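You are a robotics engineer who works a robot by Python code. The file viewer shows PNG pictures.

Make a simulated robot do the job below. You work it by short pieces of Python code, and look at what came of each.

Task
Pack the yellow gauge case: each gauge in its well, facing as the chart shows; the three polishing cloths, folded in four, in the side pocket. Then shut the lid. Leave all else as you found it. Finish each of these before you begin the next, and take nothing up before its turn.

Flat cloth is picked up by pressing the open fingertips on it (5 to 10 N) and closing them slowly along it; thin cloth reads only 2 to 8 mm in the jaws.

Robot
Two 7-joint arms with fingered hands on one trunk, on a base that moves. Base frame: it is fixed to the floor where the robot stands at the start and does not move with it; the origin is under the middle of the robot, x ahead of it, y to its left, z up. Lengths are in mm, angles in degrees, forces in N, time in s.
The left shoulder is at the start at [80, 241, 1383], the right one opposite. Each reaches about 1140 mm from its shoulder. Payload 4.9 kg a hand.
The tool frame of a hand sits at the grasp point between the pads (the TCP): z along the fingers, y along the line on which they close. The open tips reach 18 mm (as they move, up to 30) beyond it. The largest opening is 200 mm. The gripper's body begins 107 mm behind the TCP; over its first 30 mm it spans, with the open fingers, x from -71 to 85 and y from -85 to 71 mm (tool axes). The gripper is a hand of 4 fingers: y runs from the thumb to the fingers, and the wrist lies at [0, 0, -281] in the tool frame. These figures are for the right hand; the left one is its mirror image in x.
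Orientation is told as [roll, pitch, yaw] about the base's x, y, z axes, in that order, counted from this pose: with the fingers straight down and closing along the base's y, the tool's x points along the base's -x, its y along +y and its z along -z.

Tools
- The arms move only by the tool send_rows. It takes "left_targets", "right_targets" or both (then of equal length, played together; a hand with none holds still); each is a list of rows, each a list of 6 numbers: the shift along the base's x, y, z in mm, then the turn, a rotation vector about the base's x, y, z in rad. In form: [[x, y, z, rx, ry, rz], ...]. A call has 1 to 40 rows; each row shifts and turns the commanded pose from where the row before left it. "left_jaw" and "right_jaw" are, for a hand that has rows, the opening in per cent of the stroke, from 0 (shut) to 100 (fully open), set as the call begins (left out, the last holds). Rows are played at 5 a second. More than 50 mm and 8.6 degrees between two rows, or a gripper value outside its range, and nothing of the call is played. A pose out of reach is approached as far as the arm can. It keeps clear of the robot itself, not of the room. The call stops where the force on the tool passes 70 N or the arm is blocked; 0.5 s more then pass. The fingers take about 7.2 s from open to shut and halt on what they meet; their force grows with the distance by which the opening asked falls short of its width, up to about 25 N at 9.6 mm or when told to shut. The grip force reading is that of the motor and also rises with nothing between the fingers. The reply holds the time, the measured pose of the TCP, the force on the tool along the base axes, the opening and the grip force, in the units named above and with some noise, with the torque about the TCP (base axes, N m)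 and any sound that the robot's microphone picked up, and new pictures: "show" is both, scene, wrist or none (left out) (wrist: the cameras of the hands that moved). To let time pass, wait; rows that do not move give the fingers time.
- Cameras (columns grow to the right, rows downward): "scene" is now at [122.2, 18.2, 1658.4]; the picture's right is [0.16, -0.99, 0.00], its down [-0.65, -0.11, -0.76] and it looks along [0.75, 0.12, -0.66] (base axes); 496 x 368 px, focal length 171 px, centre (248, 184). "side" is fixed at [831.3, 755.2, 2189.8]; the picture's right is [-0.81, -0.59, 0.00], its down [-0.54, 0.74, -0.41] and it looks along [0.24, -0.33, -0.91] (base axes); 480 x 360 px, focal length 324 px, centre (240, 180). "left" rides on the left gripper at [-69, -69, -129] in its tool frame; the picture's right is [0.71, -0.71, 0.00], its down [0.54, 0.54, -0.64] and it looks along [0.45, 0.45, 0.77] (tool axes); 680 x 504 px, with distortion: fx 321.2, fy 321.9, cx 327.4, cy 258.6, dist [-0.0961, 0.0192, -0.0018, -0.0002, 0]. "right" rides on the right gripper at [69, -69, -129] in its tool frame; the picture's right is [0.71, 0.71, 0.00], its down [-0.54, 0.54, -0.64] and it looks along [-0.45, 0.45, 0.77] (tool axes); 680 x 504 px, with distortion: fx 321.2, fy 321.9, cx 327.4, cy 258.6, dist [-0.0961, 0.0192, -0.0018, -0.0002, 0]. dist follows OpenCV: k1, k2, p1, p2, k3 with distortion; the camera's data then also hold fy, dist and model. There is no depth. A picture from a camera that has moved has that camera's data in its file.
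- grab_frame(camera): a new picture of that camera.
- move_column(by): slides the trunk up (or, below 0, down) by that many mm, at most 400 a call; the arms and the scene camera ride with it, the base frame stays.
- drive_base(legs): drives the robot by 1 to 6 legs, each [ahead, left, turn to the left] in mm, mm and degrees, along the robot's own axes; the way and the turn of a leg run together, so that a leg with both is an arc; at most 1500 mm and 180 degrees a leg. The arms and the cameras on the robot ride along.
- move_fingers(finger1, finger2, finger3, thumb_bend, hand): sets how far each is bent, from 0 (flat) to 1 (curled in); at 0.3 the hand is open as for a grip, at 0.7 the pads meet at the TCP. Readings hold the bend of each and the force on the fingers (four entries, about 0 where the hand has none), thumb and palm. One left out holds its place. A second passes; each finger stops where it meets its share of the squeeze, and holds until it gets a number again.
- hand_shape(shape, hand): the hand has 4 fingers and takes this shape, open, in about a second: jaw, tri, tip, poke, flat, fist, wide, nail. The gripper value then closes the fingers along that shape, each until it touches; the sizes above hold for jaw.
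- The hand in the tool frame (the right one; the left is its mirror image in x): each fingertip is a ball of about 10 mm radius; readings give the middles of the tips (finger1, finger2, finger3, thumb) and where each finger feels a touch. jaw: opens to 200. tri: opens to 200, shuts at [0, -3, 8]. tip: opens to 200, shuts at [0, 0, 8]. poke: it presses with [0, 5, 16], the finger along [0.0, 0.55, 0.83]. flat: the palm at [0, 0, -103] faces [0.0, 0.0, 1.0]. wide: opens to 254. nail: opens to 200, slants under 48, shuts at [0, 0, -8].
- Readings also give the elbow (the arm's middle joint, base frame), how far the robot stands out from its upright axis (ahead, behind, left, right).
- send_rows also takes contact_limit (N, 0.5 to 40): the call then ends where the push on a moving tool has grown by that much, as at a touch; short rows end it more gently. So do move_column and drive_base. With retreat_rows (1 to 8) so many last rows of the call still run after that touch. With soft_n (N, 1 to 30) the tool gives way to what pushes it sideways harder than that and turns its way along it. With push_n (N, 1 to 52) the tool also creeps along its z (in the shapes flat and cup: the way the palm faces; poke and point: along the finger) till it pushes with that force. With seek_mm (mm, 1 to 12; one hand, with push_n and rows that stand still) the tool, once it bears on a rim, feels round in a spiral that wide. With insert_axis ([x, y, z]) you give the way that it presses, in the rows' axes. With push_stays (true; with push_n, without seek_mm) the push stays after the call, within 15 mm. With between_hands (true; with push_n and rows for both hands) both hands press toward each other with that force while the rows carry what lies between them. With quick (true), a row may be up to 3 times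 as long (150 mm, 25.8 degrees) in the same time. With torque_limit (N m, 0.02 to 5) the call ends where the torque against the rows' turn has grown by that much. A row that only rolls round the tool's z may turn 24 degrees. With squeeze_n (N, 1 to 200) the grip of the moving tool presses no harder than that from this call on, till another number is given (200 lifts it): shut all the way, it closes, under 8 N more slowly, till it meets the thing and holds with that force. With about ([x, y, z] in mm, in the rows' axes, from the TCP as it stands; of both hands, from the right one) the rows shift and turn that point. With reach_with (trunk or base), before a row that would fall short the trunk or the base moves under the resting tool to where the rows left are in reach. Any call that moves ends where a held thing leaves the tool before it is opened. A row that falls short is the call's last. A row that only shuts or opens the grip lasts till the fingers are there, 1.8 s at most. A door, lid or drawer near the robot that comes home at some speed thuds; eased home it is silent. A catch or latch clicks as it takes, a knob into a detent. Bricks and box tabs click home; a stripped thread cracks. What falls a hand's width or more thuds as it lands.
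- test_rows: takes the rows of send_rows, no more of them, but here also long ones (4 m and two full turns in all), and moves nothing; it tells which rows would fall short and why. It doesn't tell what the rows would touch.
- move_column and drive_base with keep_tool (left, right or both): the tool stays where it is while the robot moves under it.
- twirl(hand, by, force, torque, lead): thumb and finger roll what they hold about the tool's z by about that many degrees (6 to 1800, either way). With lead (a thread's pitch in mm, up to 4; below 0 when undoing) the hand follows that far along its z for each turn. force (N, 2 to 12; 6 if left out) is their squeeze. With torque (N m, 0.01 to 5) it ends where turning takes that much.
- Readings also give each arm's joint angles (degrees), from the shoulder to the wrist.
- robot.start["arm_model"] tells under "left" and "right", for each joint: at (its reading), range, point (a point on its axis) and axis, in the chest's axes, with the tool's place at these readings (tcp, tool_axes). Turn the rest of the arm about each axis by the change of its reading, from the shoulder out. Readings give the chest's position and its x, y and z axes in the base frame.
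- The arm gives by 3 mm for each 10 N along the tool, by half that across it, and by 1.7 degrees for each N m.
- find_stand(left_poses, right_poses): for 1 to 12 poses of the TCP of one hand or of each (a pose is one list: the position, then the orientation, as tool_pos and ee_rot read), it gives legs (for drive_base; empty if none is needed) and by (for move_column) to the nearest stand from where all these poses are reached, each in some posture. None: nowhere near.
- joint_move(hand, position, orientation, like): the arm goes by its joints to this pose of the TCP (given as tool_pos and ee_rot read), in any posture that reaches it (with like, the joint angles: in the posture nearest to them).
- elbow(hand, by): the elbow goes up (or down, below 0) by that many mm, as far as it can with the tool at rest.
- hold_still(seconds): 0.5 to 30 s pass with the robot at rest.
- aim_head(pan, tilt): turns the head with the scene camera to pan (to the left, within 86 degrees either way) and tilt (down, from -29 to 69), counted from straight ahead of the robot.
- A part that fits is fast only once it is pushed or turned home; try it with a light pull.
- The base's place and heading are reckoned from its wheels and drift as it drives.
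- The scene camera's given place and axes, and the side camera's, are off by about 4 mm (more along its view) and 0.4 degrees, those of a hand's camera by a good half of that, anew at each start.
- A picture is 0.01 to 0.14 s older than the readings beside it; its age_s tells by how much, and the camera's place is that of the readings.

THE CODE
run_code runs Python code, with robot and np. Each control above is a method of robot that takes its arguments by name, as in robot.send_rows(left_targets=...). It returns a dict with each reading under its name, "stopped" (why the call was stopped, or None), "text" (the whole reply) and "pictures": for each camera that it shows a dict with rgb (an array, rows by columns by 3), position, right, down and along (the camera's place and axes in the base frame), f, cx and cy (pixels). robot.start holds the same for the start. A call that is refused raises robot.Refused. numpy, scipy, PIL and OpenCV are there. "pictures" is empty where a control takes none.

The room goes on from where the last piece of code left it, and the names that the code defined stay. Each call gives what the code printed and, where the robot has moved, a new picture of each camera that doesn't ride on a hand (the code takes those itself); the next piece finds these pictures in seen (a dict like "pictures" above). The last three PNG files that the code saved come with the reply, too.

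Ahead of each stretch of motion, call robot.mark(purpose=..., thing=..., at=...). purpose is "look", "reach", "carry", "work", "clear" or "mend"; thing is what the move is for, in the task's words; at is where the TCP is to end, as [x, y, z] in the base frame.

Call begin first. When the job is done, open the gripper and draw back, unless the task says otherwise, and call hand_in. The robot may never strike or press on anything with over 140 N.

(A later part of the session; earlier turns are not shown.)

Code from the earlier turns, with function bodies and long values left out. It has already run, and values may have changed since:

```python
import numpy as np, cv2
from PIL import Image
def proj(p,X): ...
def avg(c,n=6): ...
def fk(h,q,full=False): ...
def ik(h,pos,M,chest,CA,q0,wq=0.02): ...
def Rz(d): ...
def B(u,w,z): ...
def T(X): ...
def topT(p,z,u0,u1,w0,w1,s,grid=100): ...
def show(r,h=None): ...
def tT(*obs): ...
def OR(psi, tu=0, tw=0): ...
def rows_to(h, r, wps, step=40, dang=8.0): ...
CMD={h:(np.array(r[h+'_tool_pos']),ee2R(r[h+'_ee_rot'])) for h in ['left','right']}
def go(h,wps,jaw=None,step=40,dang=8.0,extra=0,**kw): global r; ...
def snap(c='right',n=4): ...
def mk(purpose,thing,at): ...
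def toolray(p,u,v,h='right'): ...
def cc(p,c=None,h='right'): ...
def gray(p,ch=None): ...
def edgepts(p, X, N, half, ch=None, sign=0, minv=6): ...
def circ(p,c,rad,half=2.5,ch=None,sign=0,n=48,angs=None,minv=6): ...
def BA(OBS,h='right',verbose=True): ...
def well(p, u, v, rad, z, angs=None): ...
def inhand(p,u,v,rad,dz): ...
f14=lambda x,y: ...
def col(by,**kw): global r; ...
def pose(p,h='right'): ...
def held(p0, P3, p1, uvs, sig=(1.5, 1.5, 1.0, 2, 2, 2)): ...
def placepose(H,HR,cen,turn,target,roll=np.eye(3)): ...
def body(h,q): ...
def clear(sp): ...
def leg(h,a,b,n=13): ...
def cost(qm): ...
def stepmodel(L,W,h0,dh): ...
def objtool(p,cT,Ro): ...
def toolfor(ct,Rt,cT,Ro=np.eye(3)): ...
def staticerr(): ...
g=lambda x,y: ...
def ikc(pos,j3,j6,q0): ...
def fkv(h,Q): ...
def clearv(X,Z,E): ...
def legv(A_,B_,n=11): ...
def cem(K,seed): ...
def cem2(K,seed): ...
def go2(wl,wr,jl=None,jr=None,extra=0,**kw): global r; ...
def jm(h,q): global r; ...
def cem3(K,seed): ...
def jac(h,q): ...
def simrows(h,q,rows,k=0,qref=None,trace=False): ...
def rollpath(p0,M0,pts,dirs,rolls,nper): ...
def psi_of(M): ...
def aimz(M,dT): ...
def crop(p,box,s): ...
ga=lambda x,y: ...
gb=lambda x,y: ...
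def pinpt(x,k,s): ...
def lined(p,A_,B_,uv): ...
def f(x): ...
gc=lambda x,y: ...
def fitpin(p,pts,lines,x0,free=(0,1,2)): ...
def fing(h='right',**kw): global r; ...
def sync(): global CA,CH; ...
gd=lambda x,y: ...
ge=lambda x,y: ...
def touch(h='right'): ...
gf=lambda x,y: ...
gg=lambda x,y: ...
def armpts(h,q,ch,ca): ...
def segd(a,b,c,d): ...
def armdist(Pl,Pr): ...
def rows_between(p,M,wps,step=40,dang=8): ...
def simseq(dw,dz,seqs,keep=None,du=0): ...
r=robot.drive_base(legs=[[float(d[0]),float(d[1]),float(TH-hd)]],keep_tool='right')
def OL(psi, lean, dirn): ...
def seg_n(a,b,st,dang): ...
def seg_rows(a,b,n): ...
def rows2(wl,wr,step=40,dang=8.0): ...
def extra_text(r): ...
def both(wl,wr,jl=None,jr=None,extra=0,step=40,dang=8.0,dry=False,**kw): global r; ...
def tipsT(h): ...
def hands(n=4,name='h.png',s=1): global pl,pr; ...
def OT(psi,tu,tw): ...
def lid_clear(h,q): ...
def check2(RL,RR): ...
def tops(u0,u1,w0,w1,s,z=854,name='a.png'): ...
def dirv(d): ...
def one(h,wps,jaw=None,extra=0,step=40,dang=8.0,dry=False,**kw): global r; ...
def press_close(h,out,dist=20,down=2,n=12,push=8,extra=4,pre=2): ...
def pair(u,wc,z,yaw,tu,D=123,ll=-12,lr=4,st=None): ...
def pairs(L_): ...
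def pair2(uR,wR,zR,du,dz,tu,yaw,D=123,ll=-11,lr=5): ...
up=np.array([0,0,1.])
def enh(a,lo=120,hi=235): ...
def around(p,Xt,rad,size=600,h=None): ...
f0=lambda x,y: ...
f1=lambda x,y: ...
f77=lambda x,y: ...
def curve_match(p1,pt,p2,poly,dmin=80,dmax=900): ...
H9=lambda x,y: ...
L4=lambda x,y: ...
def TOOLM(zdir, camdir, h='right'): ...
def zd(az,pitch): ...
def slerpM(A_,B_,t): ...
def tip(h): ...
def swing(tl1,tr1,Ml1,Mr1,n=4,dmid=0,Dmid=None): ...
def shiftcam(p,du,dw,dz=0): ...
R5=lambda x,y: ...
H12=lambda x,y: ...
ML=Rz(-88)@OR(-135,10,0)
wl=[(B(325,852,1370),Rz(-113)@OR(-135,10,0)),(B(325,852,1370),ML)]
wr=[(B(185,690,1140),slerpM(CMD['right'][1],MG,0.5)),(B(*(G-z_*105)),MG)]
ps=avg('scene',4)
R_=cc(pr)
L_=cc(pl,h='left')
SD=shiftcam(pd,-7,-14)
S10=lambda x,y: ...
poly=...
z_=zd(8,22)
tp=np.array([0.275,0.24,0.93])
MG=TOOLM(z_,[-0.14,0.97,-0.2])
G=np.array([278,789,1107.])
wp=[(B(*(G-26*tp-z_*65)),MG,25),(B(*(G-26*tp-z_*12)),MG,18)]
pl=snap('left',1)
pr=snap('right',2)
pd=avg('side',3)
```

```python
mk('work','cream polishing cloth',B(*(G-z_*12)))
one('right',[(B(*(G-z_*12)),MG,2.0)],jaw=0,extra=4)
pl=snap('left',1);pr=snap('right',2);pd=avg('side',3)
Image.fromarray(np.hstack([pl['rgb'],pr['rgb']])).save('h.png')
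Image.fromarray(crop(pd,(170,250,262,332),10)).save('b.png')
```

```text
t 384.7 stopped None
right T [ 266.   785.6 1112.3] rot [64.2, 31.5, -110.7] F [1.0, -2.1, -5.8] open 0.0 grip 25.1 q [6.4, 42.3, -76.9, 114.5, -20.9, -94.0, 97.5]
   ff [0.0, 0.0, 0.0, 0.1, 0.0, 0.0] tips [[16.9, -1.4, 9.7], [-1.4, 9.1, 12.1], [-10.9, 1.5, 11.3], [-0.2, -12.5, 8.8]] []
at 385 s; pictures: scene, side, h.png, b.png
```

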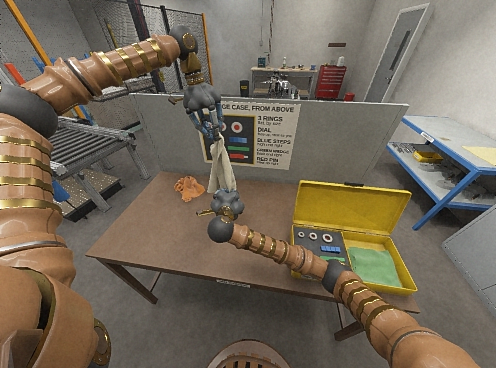

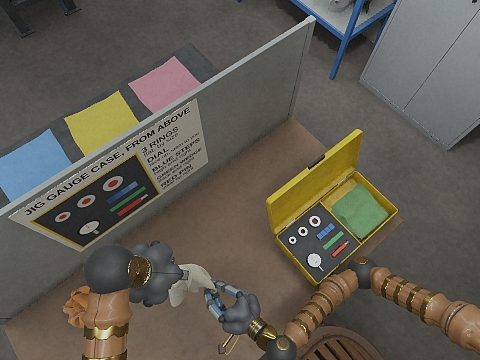

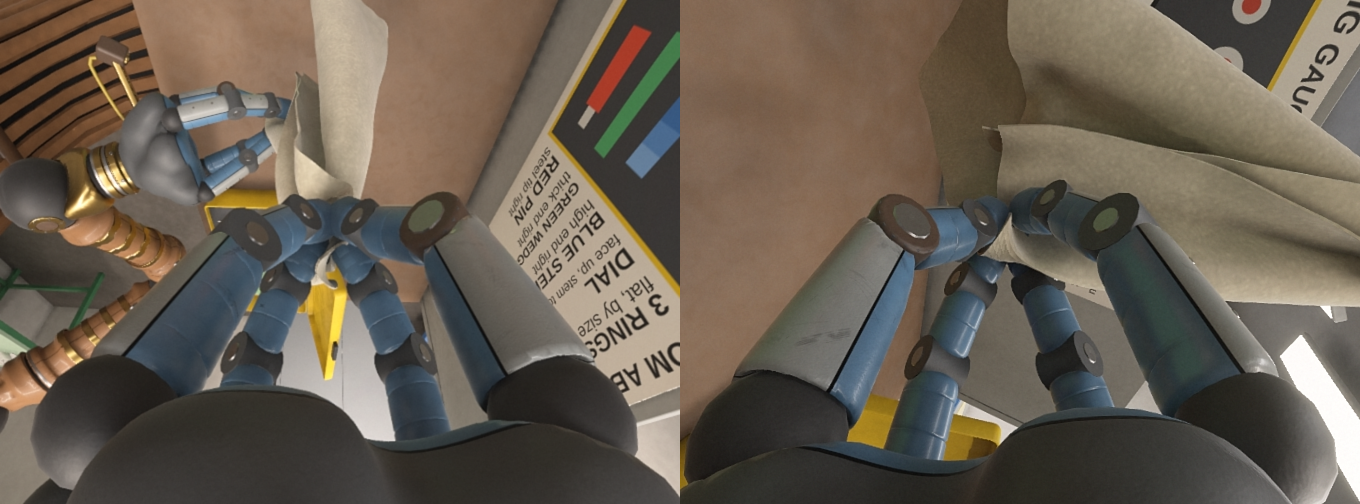

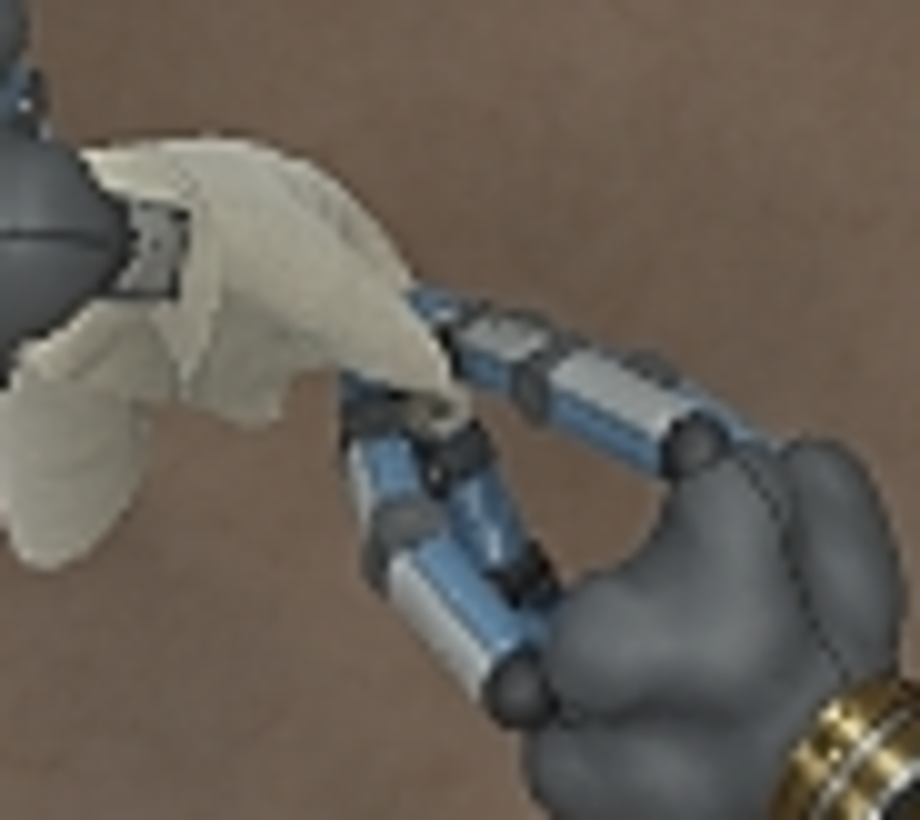

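```python
print(tip('left'),tip('right'),np.linalg.norm(tip('left')-tip('right')))
ML=OR(-225,-12,0);MR=OR(-135,8,3)
wl,wr=swing([365,1010,1215],[104,1010,1175],ML,MR,dmid=10)
both(wl,wr,step=28,dry=True)
```

```text
[ 325.05454211  850.43811844 1361.13673022] [ 275.2455183   788.61288284 1108.12381978] 265.17698138956524
rows 12 min d 110 end L [  44.  102.  -94.   64.  107. -104. -114.] R [ -44.   65.  -27.   72.   23. -125.  118.] J4 range 64.0 81.0 72.0 114.0
lid L [408, 413, 420, 425, 430, 436, 442, 448, 454, 460, 467, 474]
lid R [263, 261, 262, 265, 270, 279, 292, 307, 322, 339, 357, 375]
['every row is in reach']
at 385 s; pictures: scene, side
```

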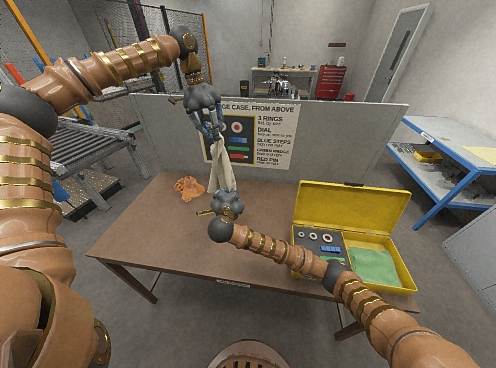

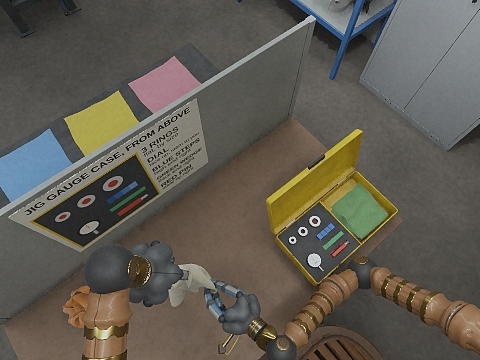

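```python
ML=OR(-225,-8,3);MR=OR(-135,10,28)
wl,wr=swing([365,1000,1215],[104,1000,1175],ML,MR,dmid=10)
both(wl,wr,step=28,dry=True)
def tw_(t,M): return (B(*t)-M[:,2]*9,M)
wl2=[tw_((365,940,1150),OR(-225,-8,8)),tw_((365,690,885),OR(-225,-8,16))]
wr2=[tw_((104,950,1111),OR(-135,10,28)),tw_((104,730,885),OR(-135,8,28))]
both(wl+wl2,wr+wr2,step=32,dry=True)
```

```text
rows 12 min d 223 end L [  45.  104.  -94.   71.  105. -100. -110.] R [ -32.   52.  -30.   98.   31. -110.  123.] J4 range 71.0 81.0 98.0 115.0
lid L [407, 412, 417, 421, 425, 430, 435, 439, 445, 450, 455, 461]
lid R [266, 265, 265, 266, 267, 270, 274, 279, 285, 291, 298, 306]
['every row is in reach']
rows 27 min d 223 end L [  10.   82. -110.   58.   89.  -87.  -85.] R [  -1.    7.  -33.  119.   22. -100.   88.] J4 range 58.0 81.0 98.0 119.0
lid L [407, 412, 417, 421, 425, 430, 435, 439, 445, 450, 455, 461, 435, 409, 383, 359, 334, 308, 282, 256, 232, 208, 187, 166, 141, 112, 84]
lid R [266, 265, 265, 266, 267, 270, 274, 279, 285, 291, 298, 306, 301, 299, 299, 302, 308, 316, 326, 332, 320, 303, 285, 268, 251, 234, 219]
['every row is in reach']
at 385 s; pictures: scene, side
```

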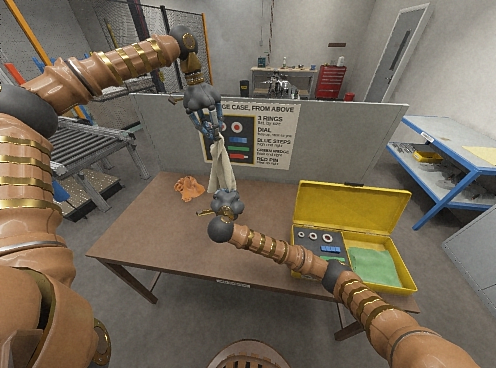

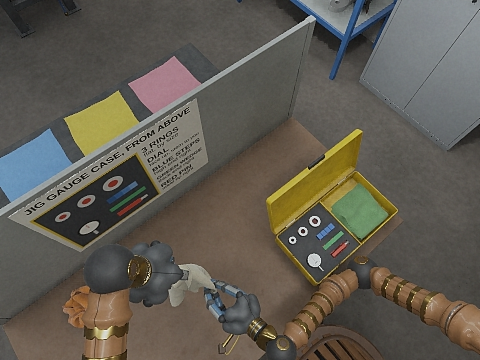

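```python
mk('work','cream polishing cloth',wr[-1][0])
both(wl,wr,step=28,extra=3)
for _ in range(3):robot.grab_frame(camera='left')
pl=snap('left',1);pr=snap('right',1);ps=avg('scene',3)
Image.fromarray(np.hstack([pl['rgb'],pr['rgb']])).save('h.png')
Image.fromarray(crop(ps,(130,110,270,280),6)).save('b.png');print(T(r['right_elbow']))
```

```text
t 388.4 stopped None
left T [ 366.7 1000.7 1225. ] rot [3.7, -7.8, 120.6] F [0.5, 0.3, -0.1] open 1.4 grip 25.2 q [45.3, 104.1, -94.1, 70.5, 105.2, -99.3, -109.7]
right T [ 101.4  994.4 1184.1] rot [-13.5, 26.7, -152.9] F [0.7, -3.0, -1.8] open 0.0 grip 24.8 q [-31.8, 52.1, -30.2, 98.1, 31.1, -110.2, 123.1]
   left ff [0.0, 0.1, 0.0, 0.0, 0.0, 0.1] tips [[-7.2, -0.3, 9.1], [-1.4, 11.7, 8.7], [13.4, -0.5, 8.8], [-0.6, -10.6, 7.9]]
   right ff [0.0, 0.1, 0.0, 0.0, 0.0, 0.0] tips [[14.7, -1.2, 10.3], [-1.4, 9.1, 12.1], [-10.9, 1.5, 11.3], [-0.2, -12.5, 8.8]]
[ -20.37929788  573.96400951 1138.        ]
at 391 s; pictures: scene, side, h.png, b.png
```

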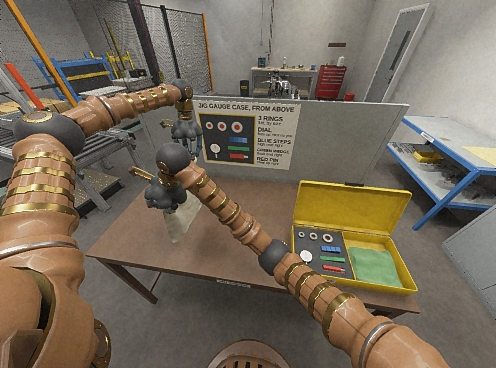

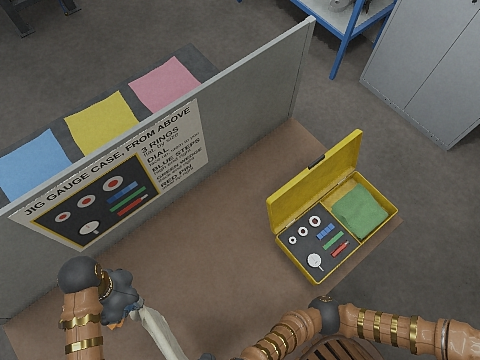

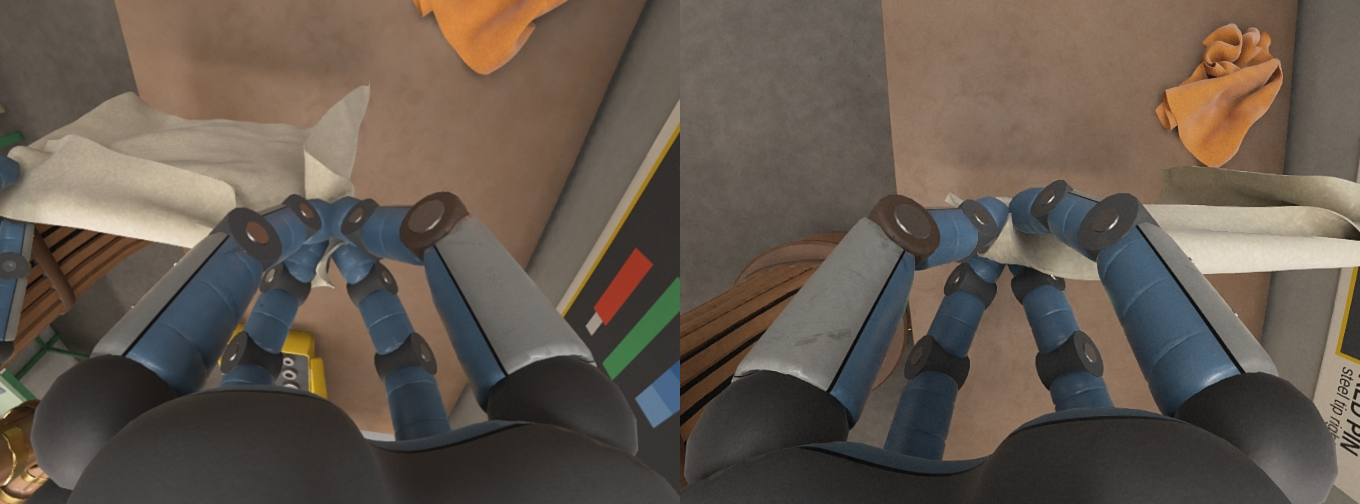

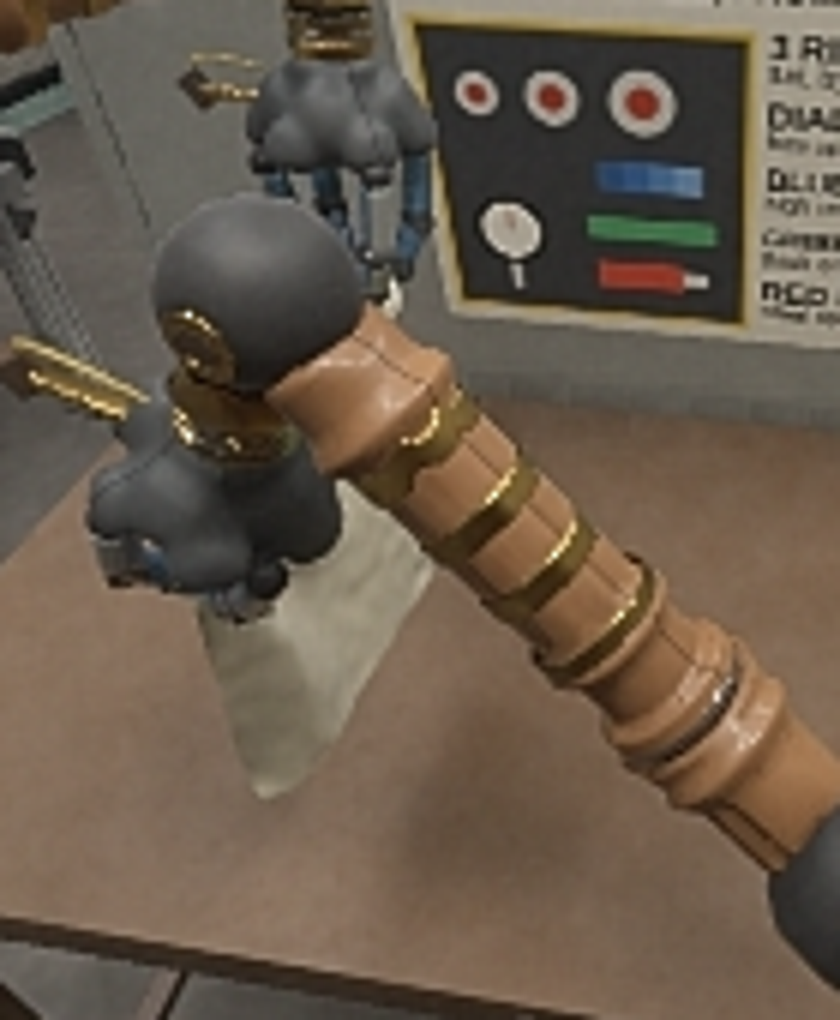

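```python
pl=snap('left',2);pr=snap('right',2);L_,R_=cc(pl,h='left'),cc(pr)
print('S1',tT((L_,370,83),(R_,485,168)),'tail',tT((L_,130,92),(R_,270,195)),tT((L_,130,92),(ps,130+262/6,110+798/6)))
Image.fromarray(np.vstack([crop(pl,(0,60,440,300),3),crop(pr,(240,120,680,300),3)])).save('a.png')
r=robot.elbow(hand='right',by=220);show(r);print(T(r['right_elbow']),extra_text(r))
```

```text
S1 (array([ 376.2, 1038. ,  927.3]), [4.3, 4.3]) tail (array([  73. , 1021.1,  956.4]), [3.3, 3.3]) (array([  66.1, 1020.6,  946.2]), [2.6, 2.6])
t 393.8 stopped None
left T [ 367.3 1001.  1225. ] rot [3.7, -7.8, 120.6] F [-0.2, 0.5, -0.6] open 1.4 grip 25.1 q [45.3, 104.5, -93.9, 70.3, 105.5, -99.7, -109.8]
right T [ 102.3  994.6 1184.1] rot [-13.4, 26.7, -152.9] F [1.6, -1.9, -3.0] open 0.0 grip 24.8 q [-7.6, 86.2, -79.7, 97.9, 70.2, -76.3, 150.5]
[ 109.63330239  457.64237021 1356.        ] []
at 394 s; pictures: scene, side, a.png
```

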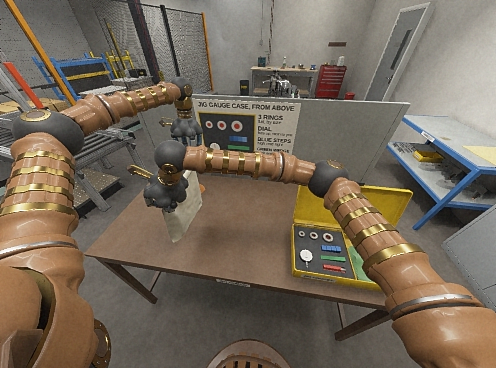

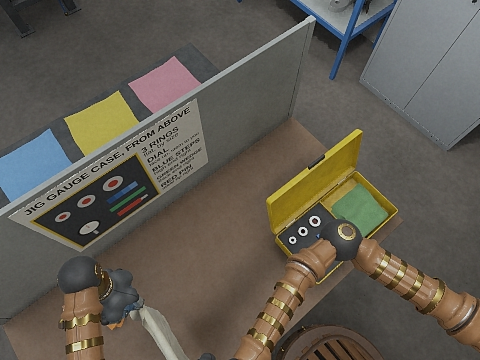

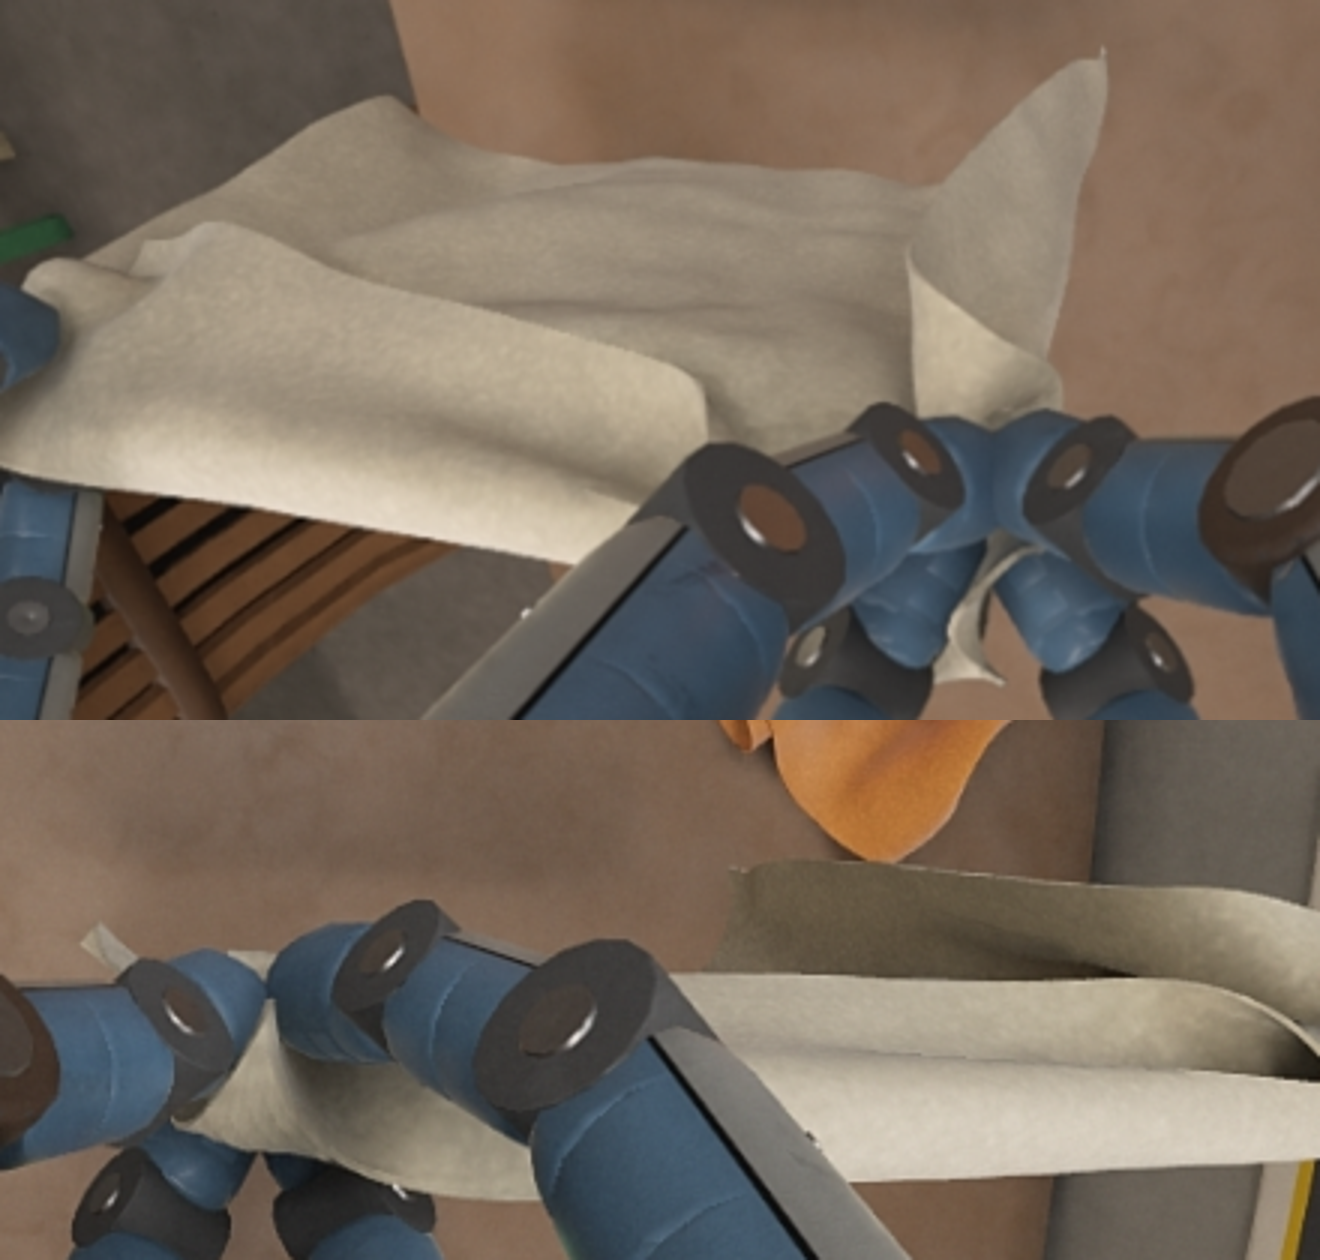

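```python
wl=[tw_((368,975,1145),OR(-225,-8,8)),tw_((368,770,935),OR(-225,-8,15)),tw_((368,690,882),OR(-225,-8,17))]
wr=[tw_((111,980,1086),OR(-135,10,28)),tw_((110,822,915),OR(-135,8,30)),tw_((110,748,882),OR(-135,8,32))]
both(wl,wr,step=28,dry=True)
mk('carry','cream polishing cloth',wr[-1][0])
both(wl,wr,step=28)
hands(3)
ps=avg('scene',4);pd=avg('side',4)
Image.fromarray(np.hstack([topT(ps,853,-20,460,560,1100,1.4,50),topT(pd,853,-20,460,560,1100,1.4,50)])).save('a.png')
```

```text
rows 19 min d 228 end L [   8.   83. -110.   57.   90.  -87.  -85.] R [  32.   66. -109.  118.   49.  -54.  140.] J4 range 57.0 76.0 99.0 118.0
lid L [450, 439, 428, 417, 395, 373, 350, 327, 303, 281, 259, 238, 218, 199, 179, 153, 128, 103, 78]
lid R [251, 243, 236, 230, 224, 220, 216, 214, 212, 212, 213, 215, 218, 221, 225, 232, 239, 234, 219]
['every row is in reach']
t 398.7 stopped None
left T [369.6 689.5 891.5] rot [-6.2, -17.6, 121.8] F [-1.1, 0.4, -1.6] open 1.4 grip 24.9 q [9.0, 82.5, -110.1, 56.7, 89.7, -87.0, -85.3]
right T [108.3 740.7 890.4] rot [-18.3, 27.7, -154.2] F [2.4, -1.7, -2.3] open 0.0 grip 25.0 q [31.4, 65.5, -108.9, 117.0, 49.4, -54.2, 139.6]
   left ff [0.1, 0.1, 0.0, 0.1, 0.0, 0.0] tips [[-7.2, -0.3, 9.1], [-1.4, 11.7, 8.7], [13.4, -0.5, 8.8], [-0.6, -10.6, 7.9]]
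   right ff [0.1, 0.0, 0.0, 0.0, 0.1, 0.1] tips [[14.7, -1.2, 10.3], [-1.4, 9.1, 12.1], [-10.9, 1.5, 11.3], [-0.2, -12.5, 8.8]]
at 399 s; pictures: scene, side, h.png, a.png
```

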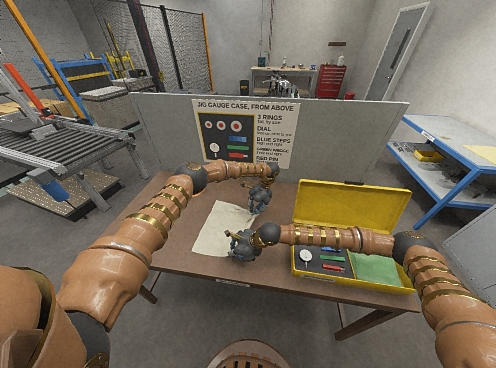

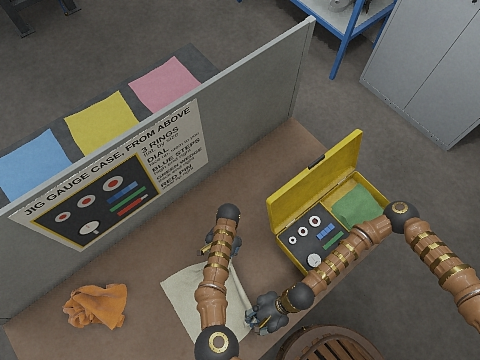

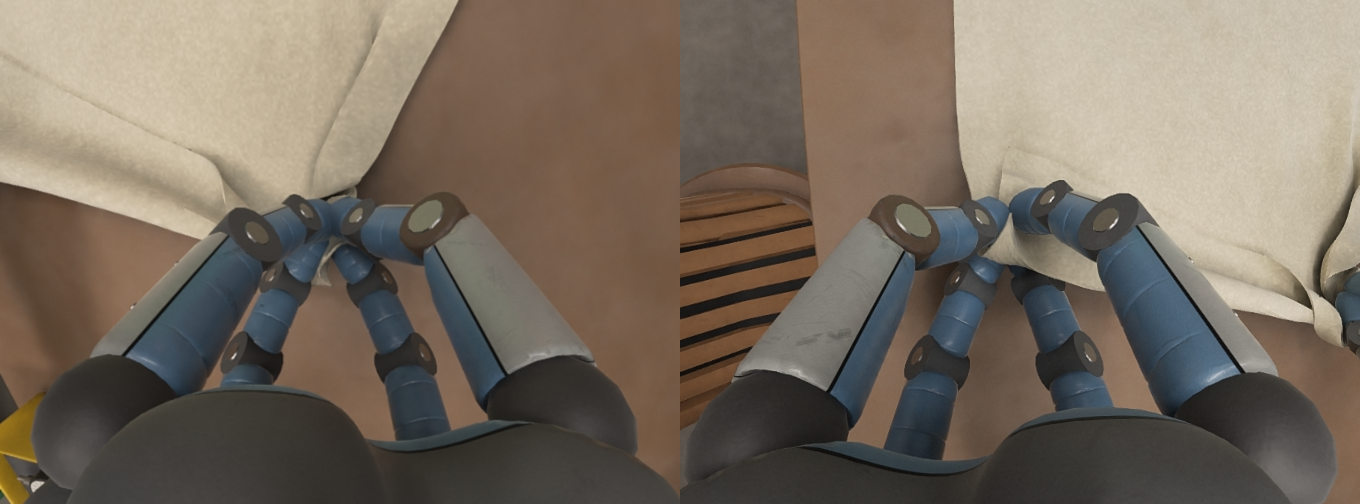

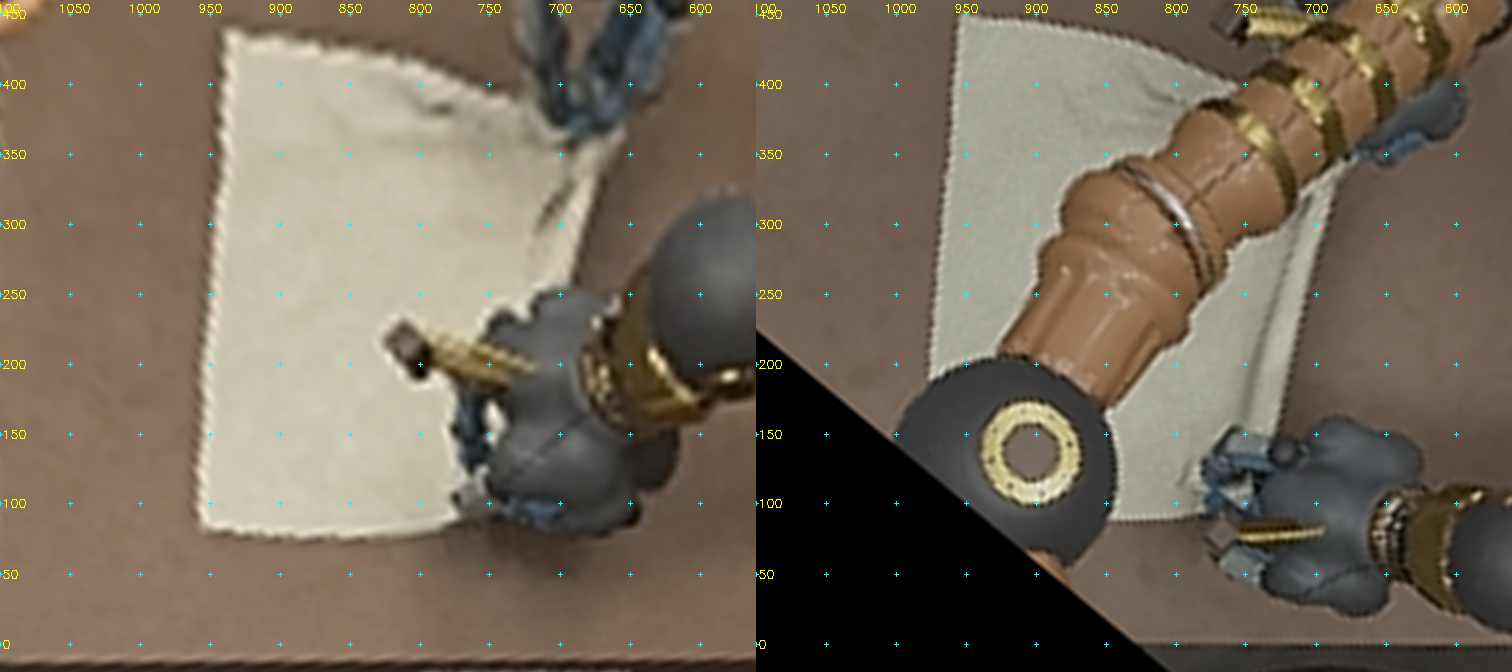

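```python
a,b=CMD['left'],CMD['right']
wl=[(a[0]+up*5,a[1],1.3),(a[0]+up*60+dirv(270)*8,a[1],28),(B(385,895,1000),OR(-135,-3,0))]
wr=[(b[0]+up*8,b[1]),(b[0]+up*62+dirv(270)*25,b[1]),(B(125,915,1000),OR(-45,3,0))]
both(wl,wr,dry=True)
mk('clear','cream polishing cloth',B(125,915,1000))
both(wl,wr,jl=33,jr=33,extra=1)
hands(5)
tops(20,500,600,1020,1.6)
ps=avg('scene',4);pd=avg('side',4)
Image.fromarray(np.hstack([topT(ps,853,-20,500,560,1100,1.4,50),topT(pd,853,-20,500,560,1100,1.4,50)])).save('b.png')
```

```text
rows 22 min d 143 end L [  40.   91. -103.   76.   96.  -79.  -10.] R [ -14.   91. -103.   81.   90.  -77.   50.] J4 range 57.0 76.0 81.0 123.0
lid L [85, 85, 85, 85, 85, 85, 85, 87, 91, 95, 116, 137, 157, 179, 200, 221, 243, 264, 285, 306, 327, 347]
lid R [220, 220, 220, 220, 220, 221, 221, 219, 219, 219, 227, 238, 233, 231, 232, 236, 241, 247, 254, 262, 271, 283]
['every row is in reach']
t 404.4 stopped None
left T [ 384.   897.6 1001.1] rot [-1.8, -2.3, -149.3] F [0.8, 0.4, -0.4] open 66.4 grip 0.0 q [40.5, 90.7, -103.1, 76.8, 95.5, -79.4, -9.3]
right T [ 125.   913.2 1000. ] rot [2.5, -2.0, -59.5] F [0.8, -0.9, -0.2] open 65.9 grip 0.1 q [-13.7, 91.0, -103.3, 81.9, 89.3, -76.9, 51.0]
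   left ff [0.0, 0.0, 0.0, 0.0, 0.1, 0.0] tips [[-43.0, -0.6, 8.7], [0.2, 42.9, 7.5], [43.1, 0.8, 8.1], [0.5, -42.6, 7.9]]
   right ff [0.0, 0.0, 0.0, 0.0, 0.1, 0.1] tips [[42.9, 0.4, 8.5], [0.4, 42.9, 8.1], [-42.5, 0.3, 8.1], [-0.5, -42.6, 7.8]]
at 404 s; pictures: scene, side, h.png, a.png, b.png
```

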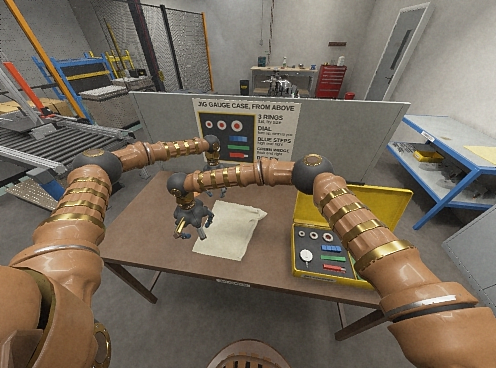

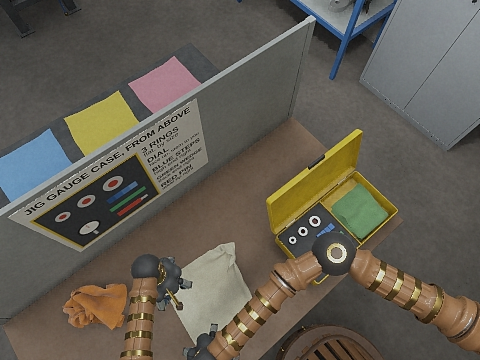

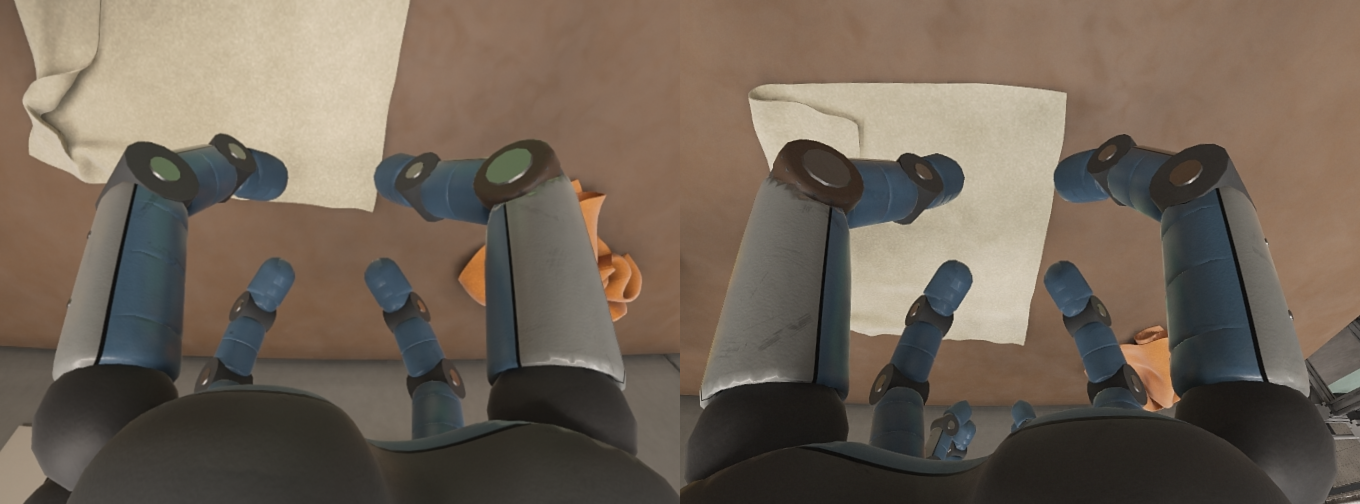

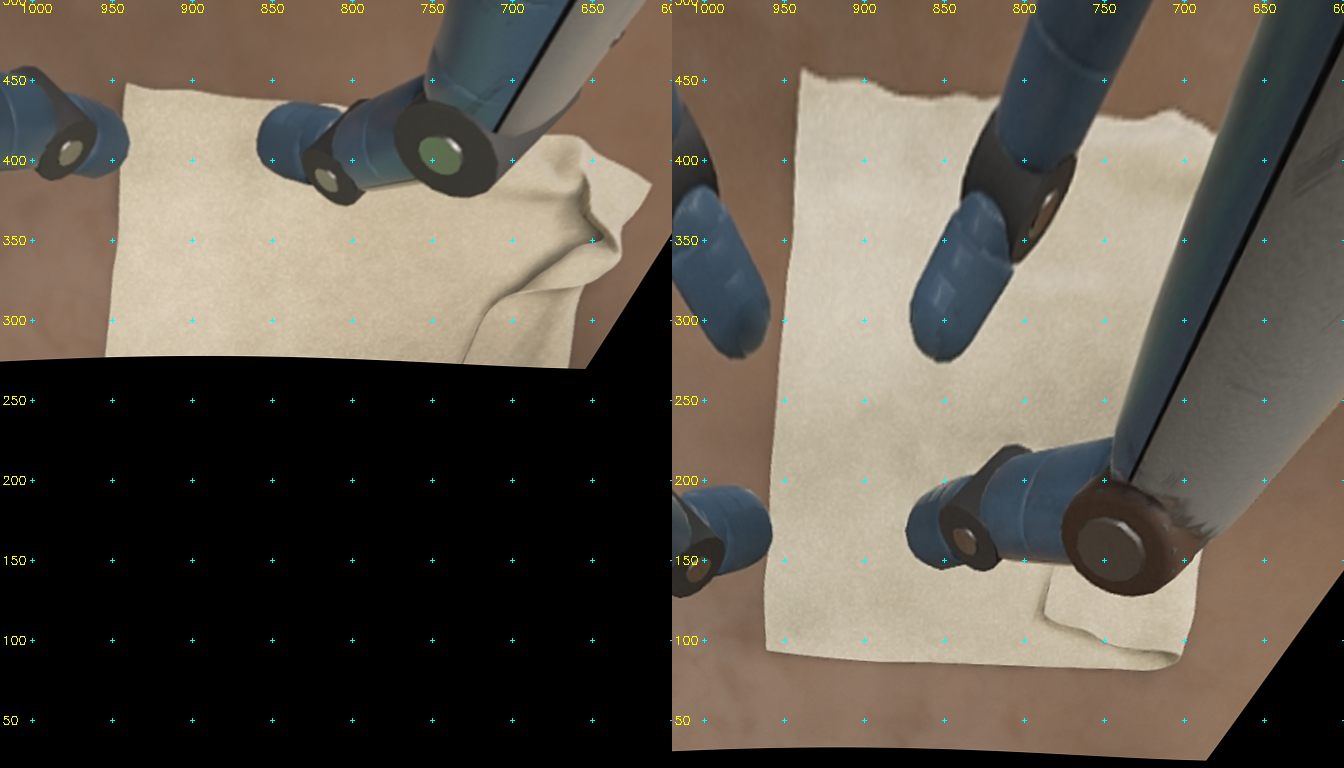

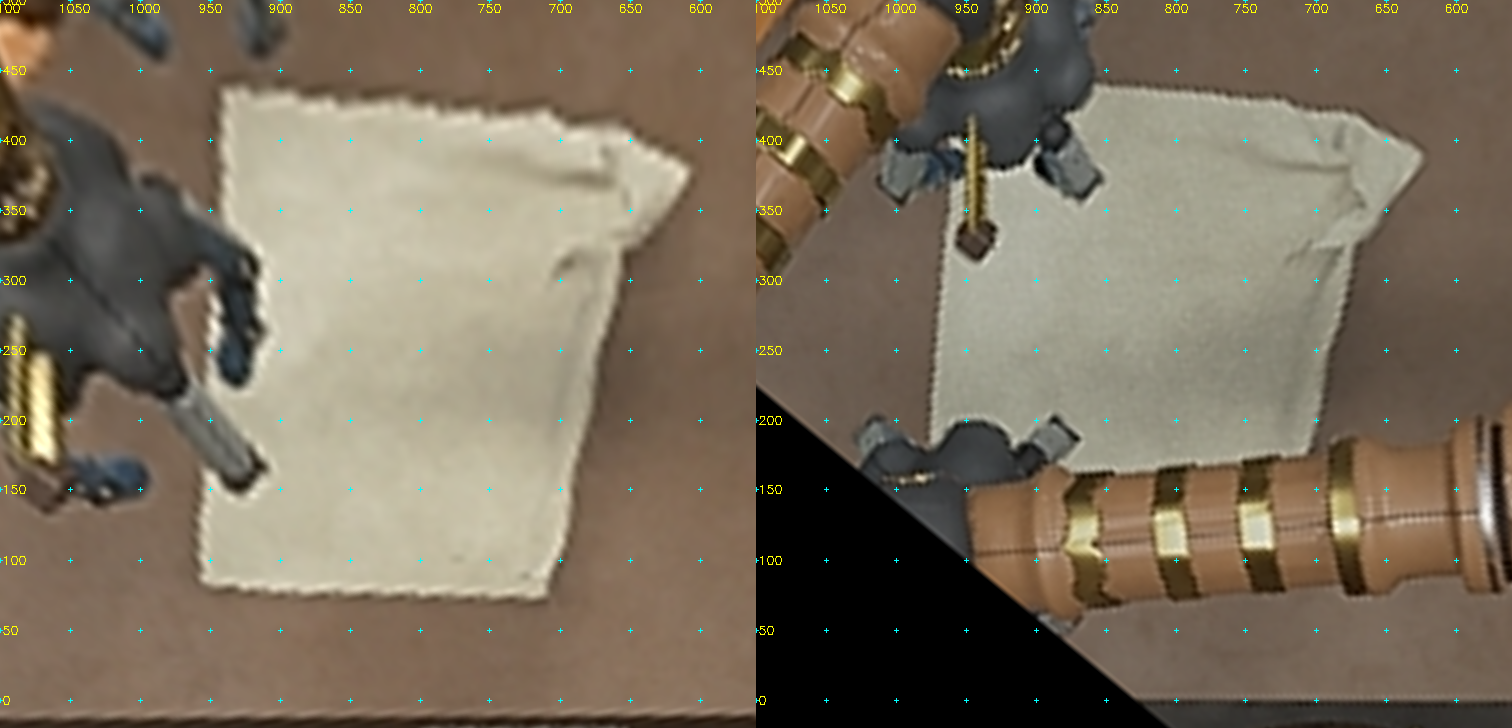

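```python
ML=OL(-138.4,5,176.6);MR=OL(-48.4,5,-3.4)
mk('reach','cream polishing cloth',B(135,924,873))
both([(B(398,907.5,900),ML),(B(398,907.5,875),ML,13)],[(B(135,924,900),MR),(B(135,924,876),MR)],step=34)
both([CMD['left']],[CMD['right']],extra=2,push_n=9)
hands(2,name='h1.png')
mk('work','cream polishing cloth',B(119,925,871))
dv=dirv(-3.4);pL,pR=CMD['left'][0],CMD['right'][0]
both([(pL+dv*14+[0,0,-2],CMD['left'][1],1.42)],[(pR-dv*14+[0,0,-2],CMD['right'][1])],jl=0,jr=0,extra=4,push_n=9)
hands(3)
Image.fromarray(np.hstack([crop(pl,(220,120,440,320),3),crop(pr,(220,120,440,320),3)])).save('a.png')
```

```text
t 406.0 stopped None
left T [396.8 909.9 876. ] rot [-3.4, -3.9, -152.5] F [0.4, -0.8, 0.4] open 66.4 grip 0.2 q [35.2, 80.8, -107.1, 62.7, 91.8, -74.9, -19.7]
right T [135.3 922.  875.3] rot [3.5, -3.3, -62.9] F [0.6, -0.8, -0.5] open 65.9 grip 0.0 q [-18.0, 81.8, -109.0, 72.6, 82.1, -69.8, 52.6]
   left ff [0.0, 0.0, 0.0, 0.2, 0.0, 0.1] tips [[-43.0, -0.6, 8.7], [0.2, 42.9, 7.5], [43.1, 0.8, 8.1], [0.5, -42.6, 7.9]]
   right ff [0.0, 0.0, 0.0, 0.0, 0.0, 0.0] tips [[42.9, 0.4, 8.5], [0.4, 42.9, 8.1], [-42.5, 0.3, 8.1], [-0.5, -42.6, 7.8]]
t 407.1 stopped None
left T [396.9 909.6 872. ] rot [-3.1, -3.6, -152.5] F [2.0, 1.2, 7.8] open 66.7 grip 0.0 q [35.1, 80.3, -107.1, 62.5, 91.4, -74.4, -19.7]
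right T [135.4 922.5 872.2] rot [3.3, -3.1, -62.8] F [1.0, -0.9, 9.0] open 66.4 grip 0.1 q [-18.3, 81.3, -108.7, 71.6, 82.2, -69.8, 51.6]
   left ff [0.1, 0.1, 0.0, 0.1, 0.0, 0.0] tips [[-43.0, -0.6, 8.7], [-0.1, 42.3, 7.6], [41.2, -1.4, 7.1], [0.5, -42.6, 7.9]]
   right ff [0.0, 0.0, 0.0, 0.0, 0.0, 0.0] tips [[42.1, 0.3, 7.4], [0.4, 42.9, 8.1], [-42.5, 0.3, 8.1], [0.3, -42.3, 7.8]]
t 410.4 stopped None
left T [410.2 909.  871.2] rot [-3.4, -3.9, -152.5] F [-1.1, -1.8, 9.4] open 0.0 grip 25.9 q [32.8, 79.6, -106.1, 57.6, 91.9, -75.3, -22.3]
right T [123.3 923.3 871.6] rot [3.9, -3.3, -62.9] F [1.9, 1.2, 7.8] open 3.8 grip 25.0 q [-18.2, 81.2, -108.8, 73.8, 80.8, -69.8, 54.2]
   left ff [0.0, 0.0, 0.0, 0.1, 0.0, 0.1] tips [[-13.2, -1.9, 7.8], [-1.9, 10.4, 9.2], [12.2, -2.3, 6.5], [-0.1, -7.5, 9.7]]
   right ff [0.1, 0.1, 0.1, 0.0, 0.0, 0.1] tips [[9.6, -0.9, 6.2], [1.1, 10.3, 9.0], [-6.0, -2.4, 9.9], [0.4, -14.6, 6.3]]
at 410 s; pictures: scene, side, h1.png, h.png, a.png
```

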